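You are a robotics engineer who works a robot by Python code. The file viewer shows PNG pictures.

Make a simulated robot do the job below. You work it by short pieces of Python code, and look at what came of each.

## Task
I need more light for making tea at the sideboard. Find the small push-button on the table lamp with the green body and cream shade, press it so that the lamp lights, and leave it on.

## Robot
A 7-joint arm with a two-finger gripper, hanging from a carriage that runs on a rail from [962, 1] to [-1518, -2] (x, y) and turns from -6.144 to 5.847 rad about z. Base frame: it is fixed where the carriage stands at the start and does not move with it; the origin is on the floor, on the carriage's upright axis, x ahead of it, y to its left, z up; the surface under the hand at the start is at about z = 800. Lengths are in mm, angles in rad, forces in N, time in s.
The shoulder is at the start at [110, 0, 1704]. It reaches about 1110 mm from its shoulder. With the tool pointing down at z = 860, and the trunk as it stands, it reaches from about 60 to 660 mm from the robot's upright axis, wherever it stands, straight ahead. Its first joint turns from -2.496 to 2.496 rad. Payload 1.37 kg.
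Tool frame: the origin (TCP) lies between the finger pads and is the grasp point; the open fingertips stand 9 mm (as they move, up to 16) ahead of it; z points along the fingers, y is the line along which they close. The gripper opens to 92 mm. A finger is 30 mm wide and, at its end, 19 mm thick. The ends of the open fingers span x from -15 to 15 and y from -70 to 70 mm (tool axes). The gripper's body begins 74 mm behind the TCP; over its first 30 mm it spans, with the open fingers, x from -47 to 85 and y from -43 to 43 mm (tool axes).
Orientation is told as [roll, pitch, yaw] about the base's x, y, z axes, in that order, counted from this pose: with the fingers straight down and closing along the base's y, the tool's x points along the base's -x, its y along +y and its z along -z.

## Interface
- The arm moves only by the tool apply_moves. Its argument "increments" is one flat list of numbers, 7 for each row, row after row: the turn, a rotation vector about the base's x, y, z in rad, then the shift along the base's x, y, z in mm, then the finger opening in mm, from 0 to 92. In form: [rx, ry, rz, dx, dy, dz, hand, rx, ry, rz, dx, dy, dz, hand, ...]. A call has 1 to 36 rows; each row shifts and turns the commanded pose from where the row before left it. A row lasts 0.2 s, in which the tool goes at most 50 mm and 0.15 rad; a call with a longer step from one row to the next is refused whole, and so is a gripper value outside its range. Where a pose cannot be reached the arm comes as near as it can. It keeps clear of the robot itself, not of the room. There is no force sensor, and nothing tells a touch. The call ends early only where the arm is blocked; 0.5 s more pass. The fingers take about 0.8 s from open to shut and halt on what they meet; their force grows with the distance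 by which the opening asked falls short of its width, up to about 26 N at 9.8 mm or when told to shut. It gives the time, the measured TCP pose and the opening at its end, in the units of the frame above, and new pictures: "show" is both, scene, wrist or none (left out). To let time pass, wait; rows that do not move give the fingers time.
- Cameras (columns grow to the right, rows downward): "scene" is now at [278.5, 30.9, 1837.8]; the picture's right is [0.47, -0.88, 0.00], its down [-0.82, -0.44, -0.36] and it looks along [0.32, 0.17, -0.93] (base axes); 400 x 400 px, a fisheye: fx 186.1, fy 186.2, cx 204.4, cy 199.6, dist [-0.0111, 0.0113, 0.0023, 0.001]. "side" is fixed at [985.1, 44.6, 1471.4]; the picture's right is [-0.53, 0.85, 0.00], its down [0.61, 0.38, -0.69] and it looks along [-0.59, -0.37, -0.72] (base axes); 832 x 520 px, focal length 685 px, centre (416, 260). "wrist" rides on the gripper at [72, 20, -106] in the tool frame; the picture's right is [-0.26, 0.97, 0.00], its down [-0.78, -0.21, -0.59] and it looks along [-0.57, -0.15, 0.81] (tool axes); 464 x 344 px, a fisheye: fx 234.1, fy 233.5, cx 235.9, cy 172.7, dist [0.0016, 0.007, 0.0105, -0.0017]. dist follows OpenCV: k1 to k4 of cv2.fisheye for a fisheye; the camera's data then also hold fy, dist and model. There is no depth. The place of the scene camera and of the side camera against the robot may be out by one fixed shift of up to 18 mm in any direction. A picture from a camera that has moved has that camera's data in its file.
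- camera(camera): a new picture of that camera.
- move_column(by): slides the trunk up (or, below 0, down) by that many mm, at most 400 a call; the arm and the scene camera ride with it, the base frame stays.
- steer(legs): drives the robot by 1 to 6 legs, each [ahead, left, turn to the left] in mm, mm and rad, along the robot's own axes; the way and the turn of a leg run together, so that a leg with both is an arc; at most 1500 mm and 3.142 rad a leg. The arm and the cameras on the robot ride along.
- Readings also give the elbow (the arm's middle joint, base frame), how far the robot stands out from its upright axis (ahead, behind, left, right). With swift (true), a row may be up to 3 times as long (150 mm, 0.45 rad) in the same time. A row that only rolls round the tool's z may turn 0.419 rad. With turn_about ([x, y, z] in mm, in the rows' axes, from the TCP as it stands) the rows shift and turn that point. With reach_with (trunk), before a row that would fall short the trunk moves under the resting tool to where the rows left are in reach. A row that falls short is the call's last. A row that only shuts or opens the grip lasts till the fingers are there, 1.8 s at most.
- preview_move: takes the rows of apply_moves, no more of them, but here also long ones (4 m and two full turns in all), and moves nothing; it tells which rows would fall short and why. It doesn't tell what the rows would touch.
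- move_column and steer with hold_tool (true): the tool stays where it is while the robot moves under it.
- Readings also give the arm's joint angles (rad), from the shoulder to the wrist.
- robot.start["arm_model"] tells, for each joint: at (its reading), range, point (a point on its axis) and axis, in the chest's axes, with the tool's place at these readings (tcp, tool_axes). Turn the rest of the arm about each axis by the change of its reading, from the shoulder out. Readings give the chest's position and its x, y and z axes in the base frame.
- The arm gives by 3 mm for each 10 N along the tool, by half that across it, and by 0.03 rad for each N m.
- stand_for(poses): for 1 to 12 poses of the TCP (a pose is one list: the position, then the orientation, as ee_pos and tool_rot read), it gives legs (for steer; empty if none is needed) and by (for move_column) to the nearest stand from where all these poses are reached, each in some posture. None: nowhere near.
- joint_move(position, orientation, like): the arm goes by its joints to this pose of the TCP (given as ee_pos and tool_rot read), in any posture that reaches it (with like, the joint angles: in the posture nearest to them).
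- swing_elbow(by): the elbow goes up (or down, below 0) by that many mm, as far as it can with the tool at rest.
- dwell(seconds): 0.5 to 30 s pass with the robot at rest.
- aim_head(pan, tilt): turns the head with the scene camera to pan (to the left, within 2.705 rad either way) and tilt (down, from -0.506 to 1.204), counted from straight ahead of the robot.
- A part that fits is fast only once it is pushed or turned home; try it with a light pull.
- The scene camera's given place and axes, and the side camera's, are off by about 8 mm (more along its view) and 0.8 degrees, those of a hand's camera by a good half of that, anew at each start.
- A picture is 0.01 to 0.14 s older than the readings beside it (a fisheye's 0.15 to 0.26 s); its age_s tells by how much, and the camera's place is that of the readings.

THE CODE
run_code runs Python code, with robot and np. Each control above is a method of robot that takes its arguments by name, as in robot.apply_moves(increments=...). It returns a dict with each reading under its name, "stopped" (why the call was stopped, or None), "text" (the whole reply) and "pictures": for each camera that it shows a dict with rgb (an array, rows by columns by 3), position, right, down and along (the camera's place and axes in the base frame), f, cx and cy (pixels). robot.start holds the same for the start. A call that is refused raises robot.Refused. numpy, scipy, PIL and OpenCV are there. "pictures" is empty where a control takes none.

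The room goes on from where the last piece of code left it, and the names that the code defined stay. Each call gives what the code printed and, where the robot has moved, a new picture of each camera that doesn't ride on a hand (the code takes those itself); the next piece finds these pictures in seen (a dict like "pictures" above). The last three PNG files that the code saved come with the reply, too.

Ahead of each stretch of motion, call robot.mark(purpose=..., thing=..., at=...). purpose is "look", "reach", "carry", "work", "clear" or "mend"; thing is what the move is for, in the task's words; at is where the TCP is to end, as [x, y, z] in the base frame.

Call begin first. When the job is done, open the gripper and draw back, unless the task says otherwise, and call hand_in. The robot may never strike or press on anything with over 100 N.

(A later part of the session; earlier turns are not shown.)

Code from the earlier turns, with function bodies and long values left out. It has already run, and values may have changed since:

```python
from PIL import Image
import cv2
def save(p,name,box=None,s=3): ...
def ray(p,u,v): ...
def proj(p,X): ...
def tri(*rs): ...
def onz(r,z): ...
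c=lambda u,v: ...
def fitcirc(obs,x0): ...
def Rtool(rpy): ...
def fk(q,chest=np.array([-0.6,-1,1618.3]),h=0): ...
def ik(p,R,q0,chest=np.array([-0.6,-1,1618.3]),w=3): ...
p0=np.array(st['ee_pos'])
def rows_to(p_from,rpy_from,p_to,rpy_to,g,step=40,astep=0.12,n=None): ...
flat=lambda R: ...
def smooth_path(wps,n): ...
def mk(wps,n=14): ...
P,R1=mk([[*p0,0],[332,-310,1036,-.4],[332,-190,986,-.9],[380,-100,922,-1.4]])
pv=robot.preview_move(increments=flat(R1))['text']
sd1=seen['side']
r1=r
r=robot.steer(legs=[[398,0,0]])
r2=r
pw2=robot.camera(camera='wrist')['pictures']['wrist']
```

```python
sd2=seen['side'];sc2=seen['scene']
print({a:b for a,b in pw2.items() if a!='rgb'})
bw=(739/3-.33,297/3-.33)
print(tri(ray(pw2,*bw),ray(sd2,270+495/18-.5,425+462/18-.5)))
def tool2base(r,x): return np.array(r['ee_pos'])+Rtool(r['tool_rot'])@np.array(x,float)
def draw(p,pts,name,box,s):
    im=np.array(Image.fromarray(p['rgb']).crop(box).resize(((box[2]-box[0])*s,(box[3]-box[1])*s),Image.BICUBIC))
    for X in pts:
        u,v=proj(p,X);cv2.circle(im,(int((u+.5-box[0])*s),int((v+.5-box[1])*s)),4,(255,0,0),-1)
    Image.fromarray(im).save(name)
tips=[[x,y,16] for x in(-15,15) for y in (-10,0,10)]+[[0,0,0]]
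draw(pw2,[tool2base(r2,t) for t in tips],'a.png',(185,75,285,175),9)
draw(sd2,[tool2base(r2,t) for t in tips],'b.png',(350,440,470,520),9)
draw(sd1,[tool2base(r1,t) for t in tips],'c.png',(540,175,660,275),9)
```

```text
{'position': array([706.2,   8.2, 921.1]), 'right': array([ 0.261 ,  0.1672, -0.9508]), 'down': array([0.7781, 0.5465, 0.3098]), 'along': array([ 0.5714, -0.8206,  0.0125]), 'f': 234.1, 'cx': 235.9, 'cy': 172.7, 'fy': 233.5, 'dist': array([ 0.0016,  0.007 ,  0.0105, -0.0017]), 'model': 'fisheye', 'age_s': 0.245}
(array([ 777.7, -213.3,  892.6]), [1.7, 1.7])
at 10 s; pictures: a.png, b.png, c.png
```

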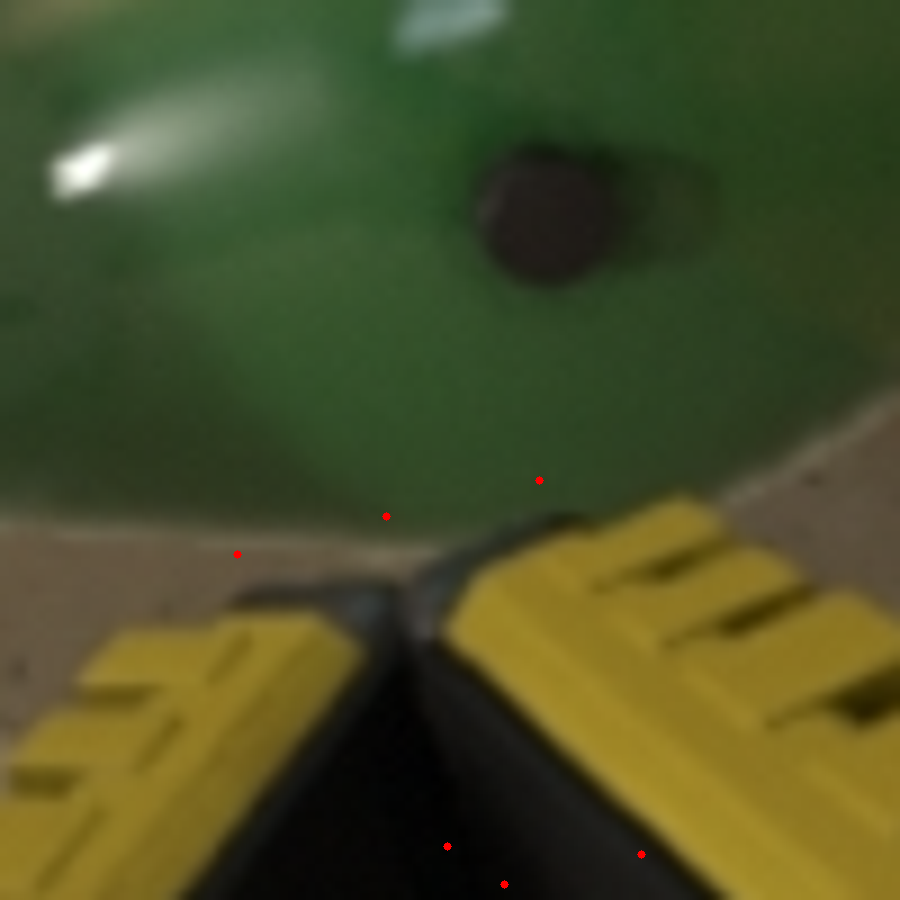

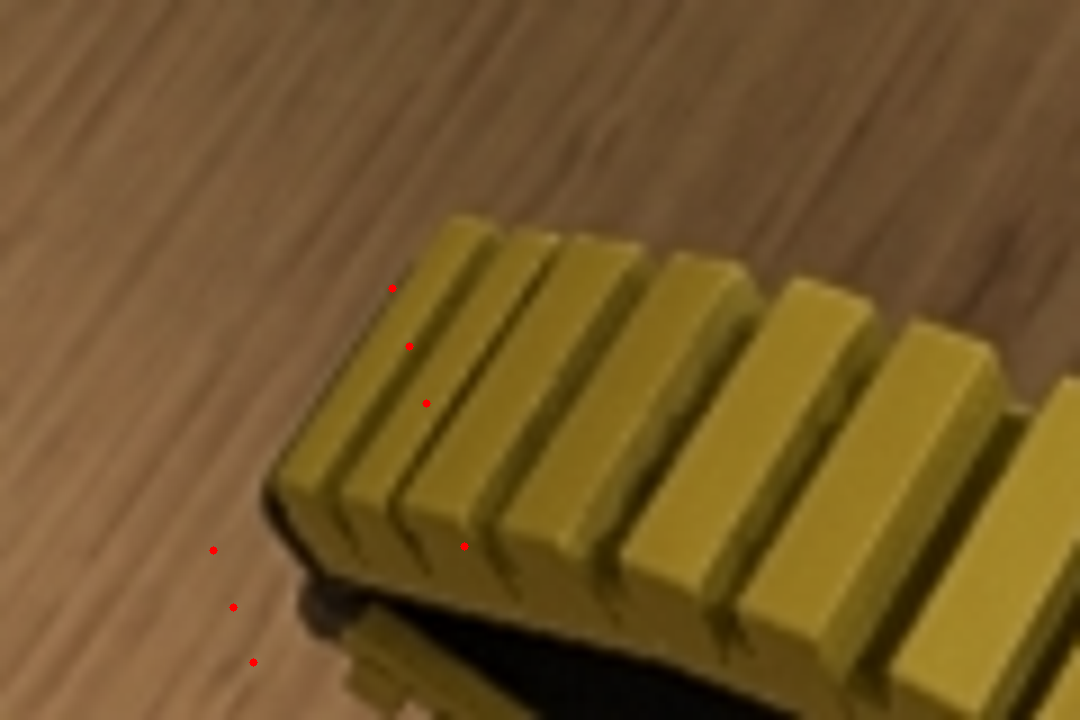

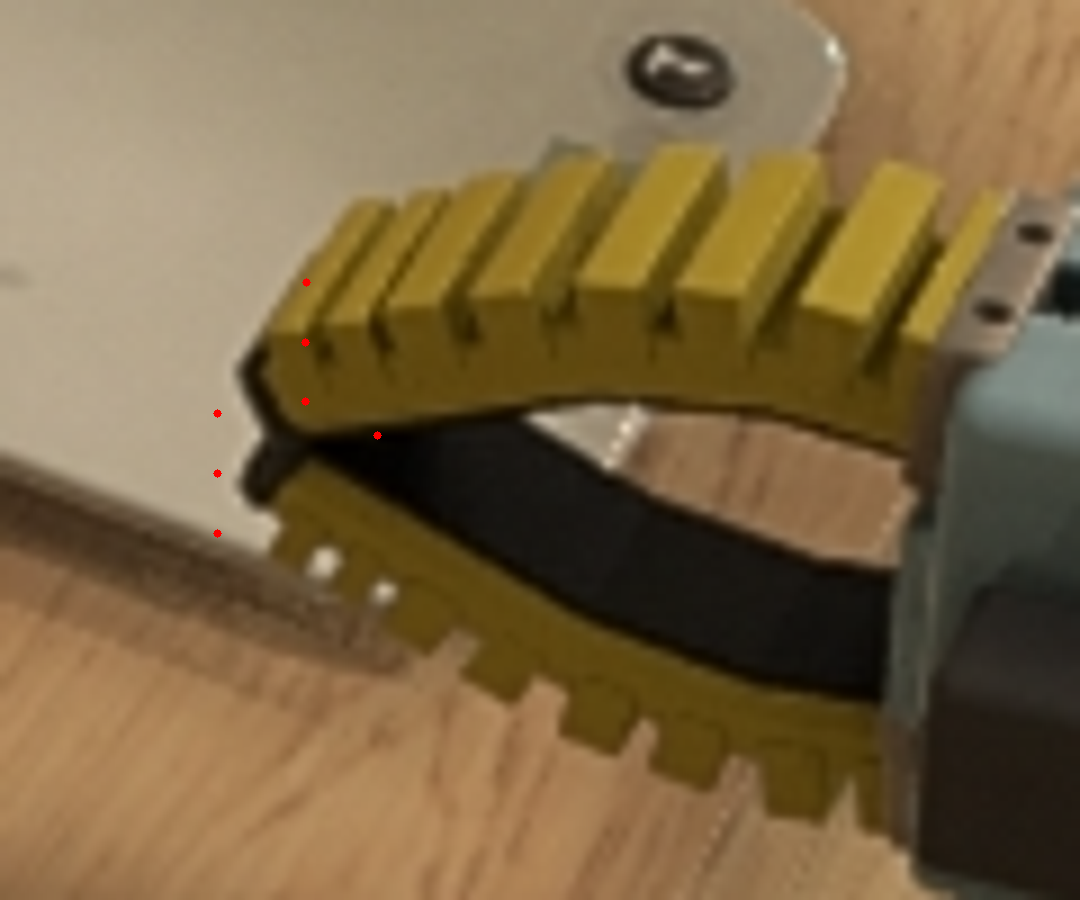

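```python
def intool(r,p,uv,x):
    o,d=ray(p,*uv);R=Rtool(r['tool_rot']);o=R.T@(o-np.array(r['ee_pos']));d=R.T@d
    return (o+d*(x-o[0])/d[0]).round(1)
for uv in [(211.2,141.2),(248.4,132.3),(229,141)]: print(intool(r2,pw2,uv,15))
cur=np.array(r2['ee_pos']);o=[-1.4,0,0]
tgt=np.array([778,-170,886.])
R2=rows_to(cur,o,tgt,o,0,n=4)
pv=robot.preview_move(increments=flat(R2+rows_to(tgt,o,tgt+[0,-42,0],o,0,n=3)))['text'];print(pv)
if pv.startswith('every'):
    robot.mark(purpose='reach',thing='push-button on the table lamp',at=tgt.tolist())
    r3=robot.apply_moves(increments=flat(R2));print(r3['text'])
    pw3=robot.camera(camera='wrist')['pictures']['wrist'];sd3=robot.camera(camera='side')['pictures']['side']
    save(pw3,'a.png',(185,75,285,175),9);save(sd3,'b.png',(265,410,385,500),9);save(pw3,'c.png',None,2)
```

```text
[15.  -9.2  9.3]
[15.  12.   9.2]
[15.   1.2  4.4]
every row is in reach
clock: 11.1
ee_pos: [779.7, -169.1, 885.8]
tool_rot: [-1.4, -0.002, 0.005]
grip_width: 0.0
joint angles: [-0.014, 0.056, -0.134, 0.133, -1.588, -0.56, 0.881]
elbow: [633.7, 81.3, 1106.6]
joints allow a turn about the tool's z of: [2.094, -3.84]
trunk travel left (down, up): [-536.0, 45.0]
robot x, y, heading: [397.8, -1.9, 0.005]
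stands out: [448.0, 140.0, 174.0, 188.0]
chest position: [398.6, 0.0, 1619.4]
chest axes: [[1.0, 0.0027, 0.0], [-0.0027, 1.0, 0.0001], [0.0, -0.0001, 1.0]]
head pan, tilt: [0.487, 1.201]
at 11 s; pictures: scene, side, a.png, b.png, c.png
```

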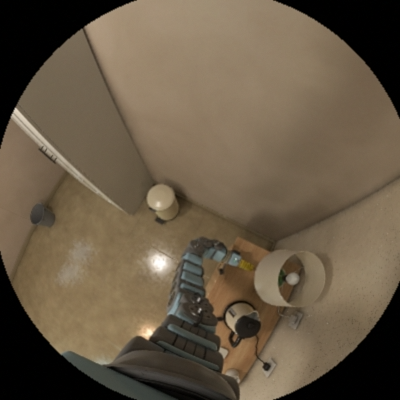

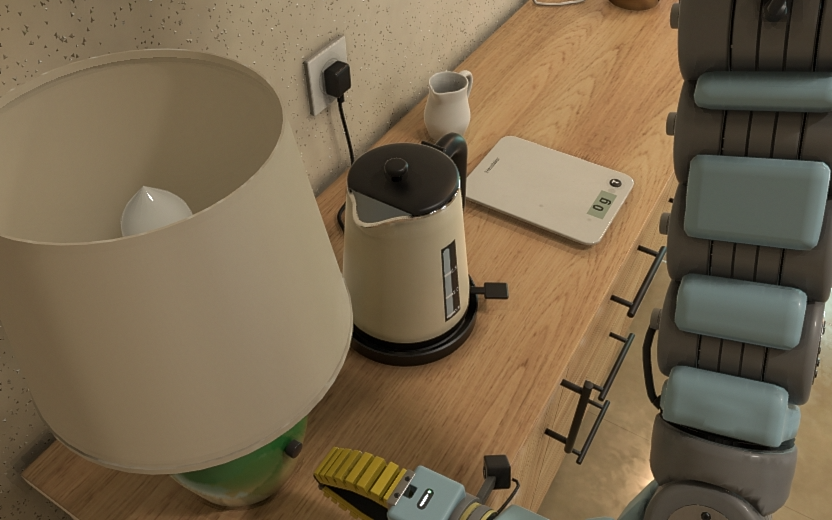

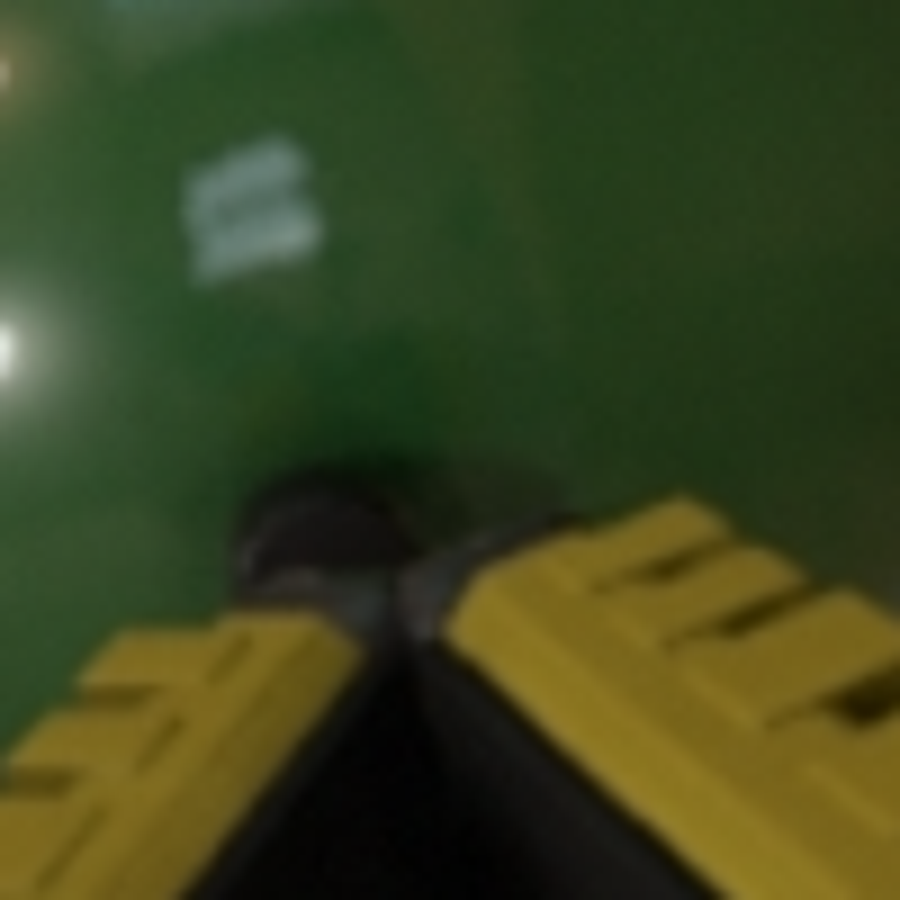

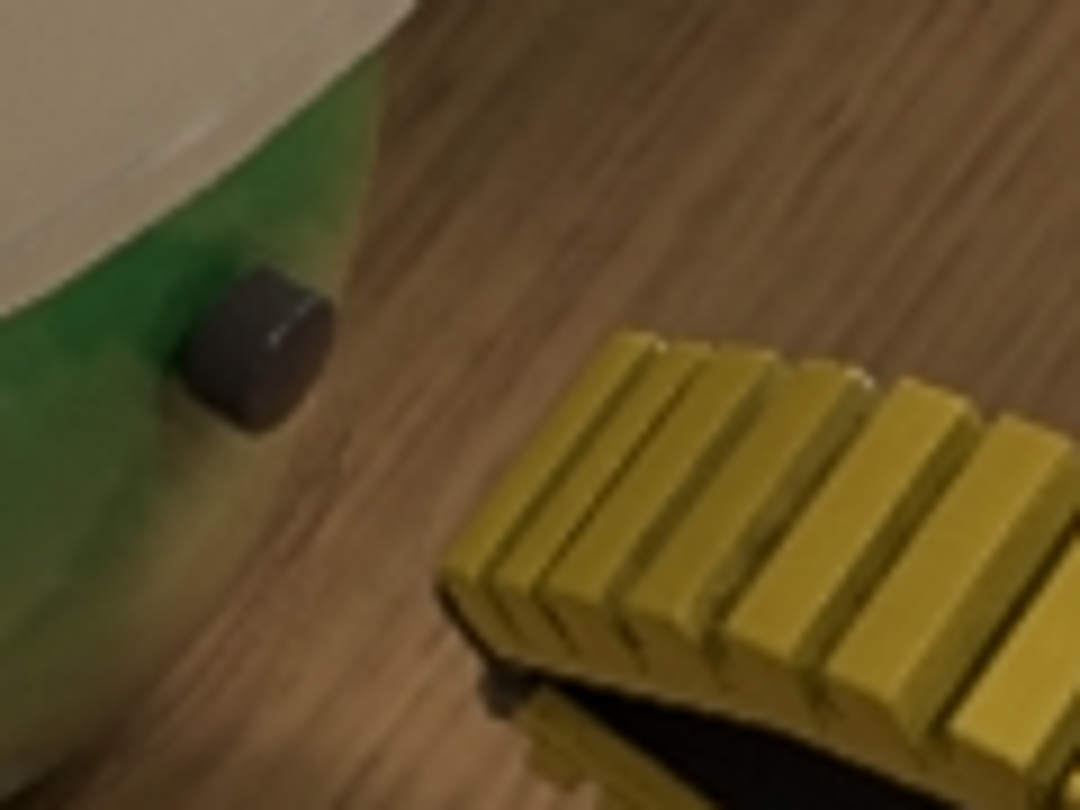

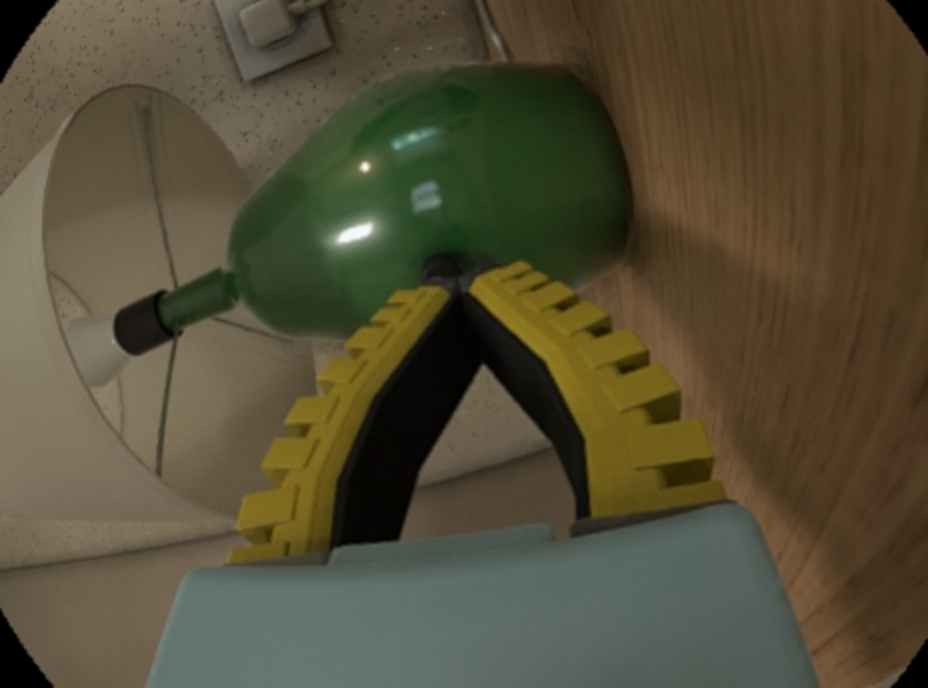

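```python
def shifted(p,pairs):
    ds=[]
    for X,uv in pairs:
        o,d=ray(p,*uv);e=X-o;ds.append(e-d*(e@d))
    q=dict(p);q['position']=np.array(p['position'])+np.mean(ds,0);return q,np.mean(ds,0).round(1)
zt=10;yr=10.6
sdc,ds=shifted(sd3,[(tool2base(r3,[-15,-yr,zt]),(313.1,474.5)),(tool2base(r3,[-15,yr,zt]),(318.4,486.7))])
def wc(r,p): return shifted(p,[(tool2base(r,[15,-yr,zt]),(211.2,141.2)),(tool2base(r,[15,yr,zt]),(248.4,132.3))])
w2c,d2=wc(r2,pw2);w3c,d3=wc(r3,pw3);print(ds,d2,d3)
b2=(185+550/9-.5,75+222/9-.5);b3=(221.5,140.1);bs=(296.5,449.7)
print('w2w3',tri(ray(w2c,*b2),ray(w3c,*b3)))
print('w3 side',tri(ray(w3c,*b3),ray(sdc,*bs)))
print('all',tri(ray(w2c,*b2),ray(w3c,*b3),ray(sdc,*bs)))
print('upper ridge mid',tool2base(r3,[0,-yr,zt]).round(1))
```

```text
[ 5.6  4.1 -3.5] [-0.4 -0.2  1.3] [-0.6 -0.3 -0.9]
w2w3 (array([ 782.2, -217.3,  891.5]), [2.1, 2.1])
w3 side (array([ 781.3, -210.8,  889.7]), [0.5, 0.5])
all (array([ 780.6, -211. ,  891.4]), [3.1, 1.5, 1.9])
upper ridge mid [ 779.7 -180.8  894.5]
at 11 s; pictures: none, as the robot has not moved
```

```python
robot.mark(purpose='work',thing='push-button on the table lamp',at=[780,-201.6,883])
R3=[[0,0,0,0.5,-14,-2,0],[0,0,0,0.3,-9,-1,0],[0,0,0,0,-4.5,0,0],[0,0,0,0,-2.5,0,0],[0,0,0,0,-1.5,0,0],[0,0,0,0,-1,0,0]]
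r4=robot.apply_moves(increments=flat(R3));print(r4['text'])
pw4=robot.camera(camera='wrist')['pictures']['wrist'];sd4=robot.camera(camera='side')['pictures']['side']
save(sd4,'b.png',(265,410,385,500),9);save(pw4,'c.png',None,2)
```

```text
clock: 12.4
ee_pos: [780.3, -200.9, 883.7]
tool_rot: [-1.397, -0.002, 0.003]
grip_width: 0.0
joint angles: [0.0, 0.051, -0.103, 0.14, -1.569, -0.538, 0.866]
elbow: [630.9, 60.4, 1104.5]
joints allow a turn about the tool's z of: [2.094, -3.84]
trunk travel left (down, up): [-536.0, 45.0]
robot x, y, heading: [397.8, -1.9, 0.005]
stands out: [448.0, 140.0, 147.0, 219.0]
chest position: [398.6, 0.1, 1619.3]
chest axes: [[1.0, 0.0027, 0.0], [-0.0027, 1.0, 0.0003], [0.0, -0.0003, 1.0]]
head pan, tilt: [0.487, 1.201]
at 12 s; pictures: scene, side, b.png, c.png
```

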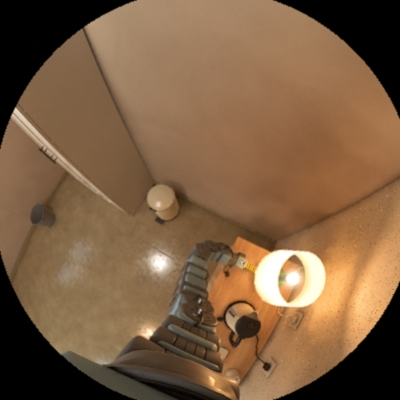

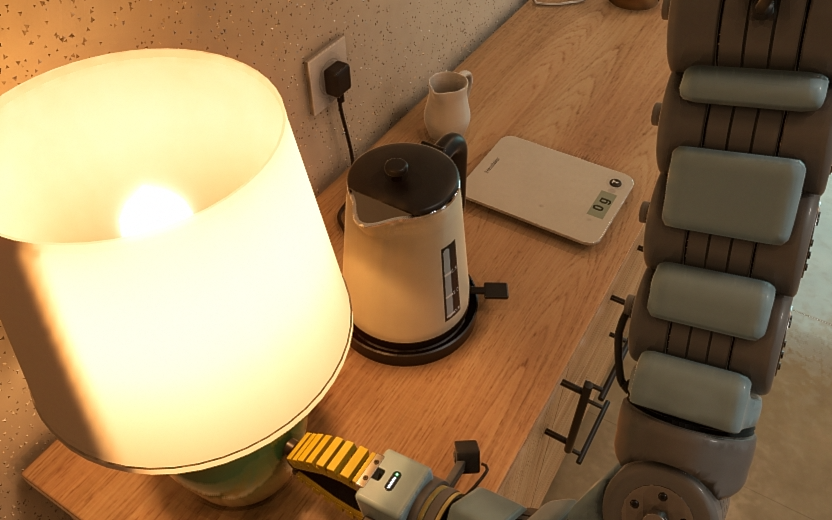

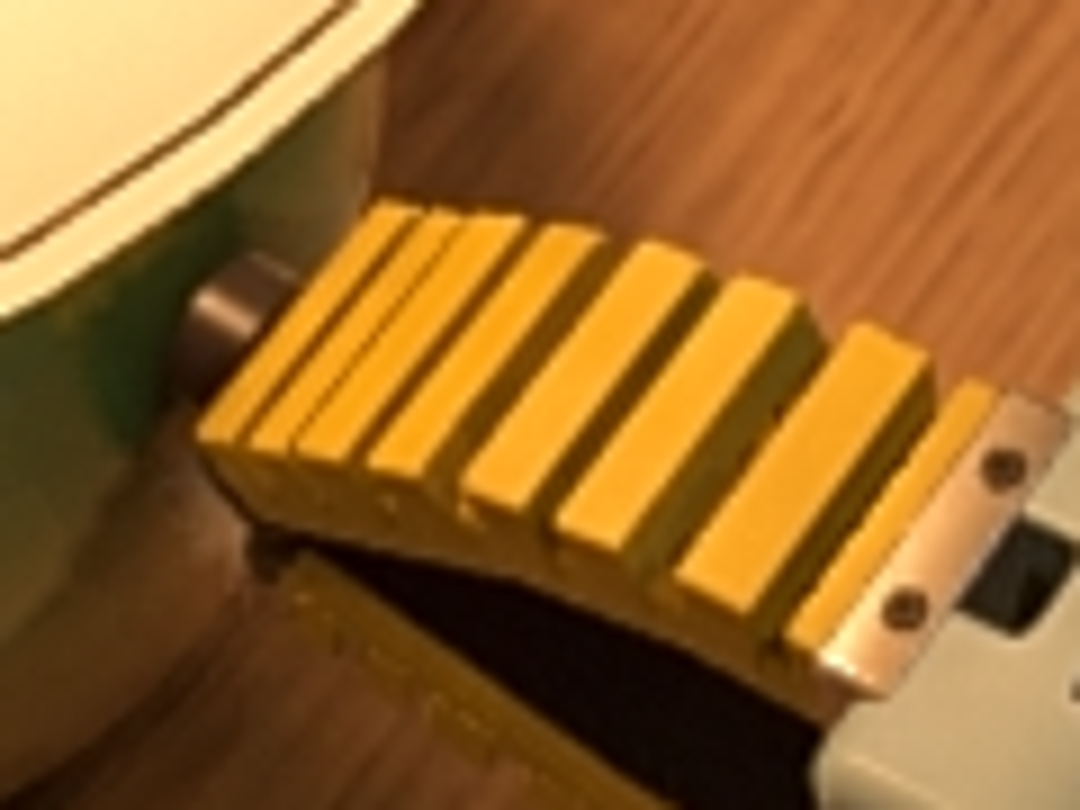

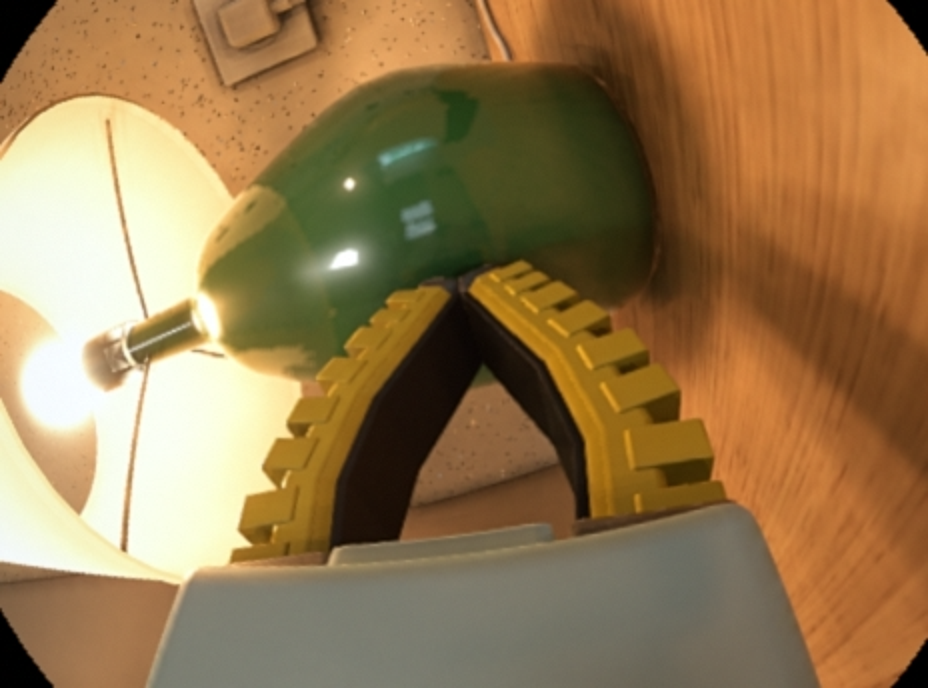

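```python
R5=[[0,0,0,0,12,0,0],[0,0,0,0,28,6,0],[0,0,0,0,32,14,30],[0,0,0,0,28,16,62],[0,0,0,0,18,12,92]]
pv=robot.preview_move(increments=flat(R5))['text'];print(pv)
if pv.startswith('every'):
    robot.mark(purpose='clear',thing='table lamp',at=[780,-83,931])
    r5=robot.apply_moves(increments=flat(R5));print(r5['text'])
    pw5=robot.camera(camera='wrist')['pictures']['wrist'];save(pw5,'c.png',None,2)
```

```text
every row is in reach
clock: 13.9
ee_pos: [781.5, -83.3, 929.6]
tool_rot: [-1.396, 0.0, 0.006]
grip_width: 92.0
joint angles: [-0.138, 0.037, -0.213, 0.19, -1.642, -0.621, 0.74]
elbow: [613.6, 139.9, 1125.9]
joints allow a turn about the tool's z of: [2.269, -3.84]
trunk travel left (down, up): [-536.0, 45.0]
robot x, y, heading: [397.8, -1.9, 0.004]
stands out: [451.0, 140.0, 246.0, 108.0]
chest position: [398.6, -0.2, 1619.4]
chest axes: [[1.0, 0.0026, 0.0], [-0.0026, 1.0, -0.0001], [0.0, 0.0001, 1.0]]
head pan, tilt: [0.487, 1.201]
at 14 s; pictures: scene, side, c.png
```

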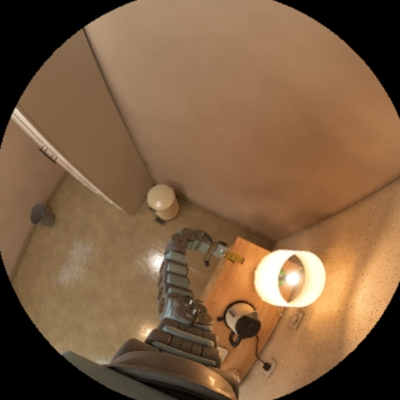

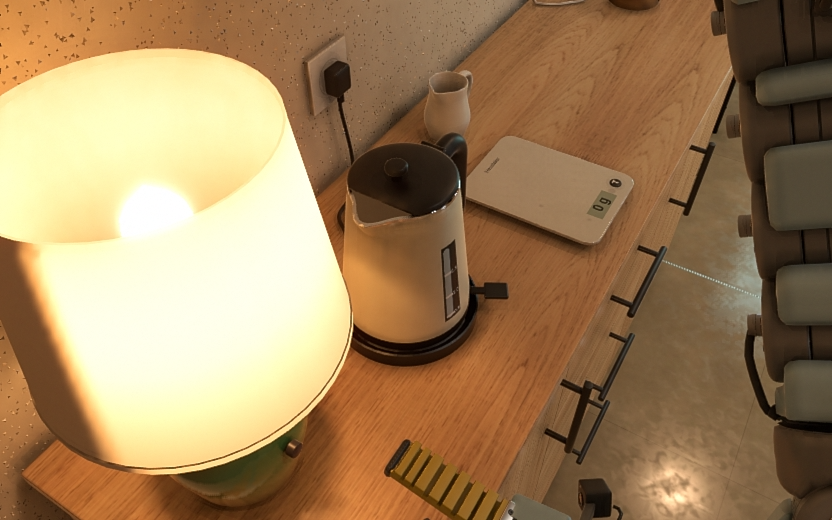

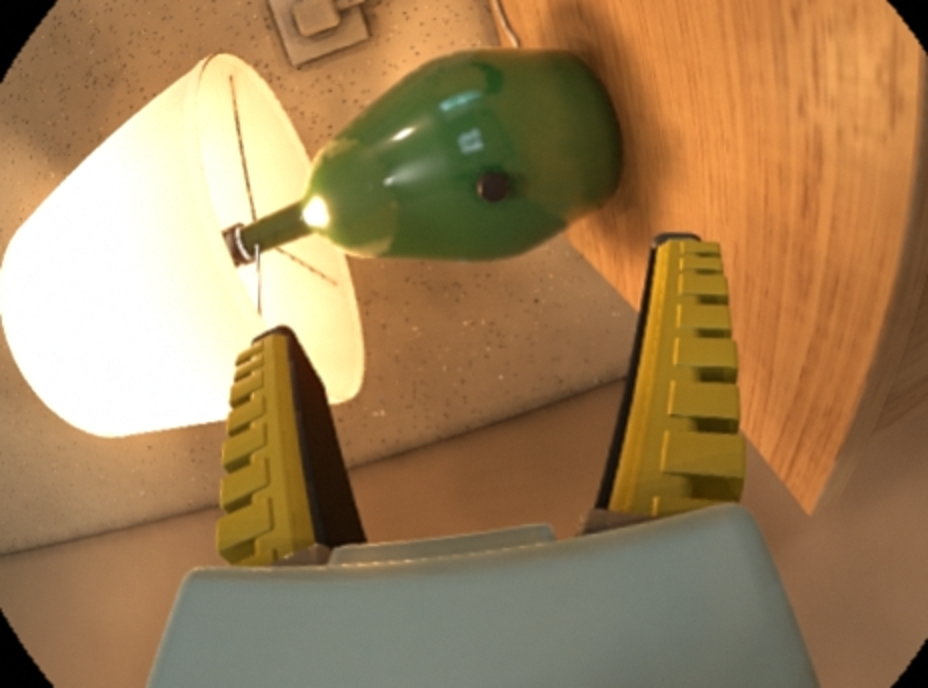

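Request:
hand_in()

```text
Handed in.
```

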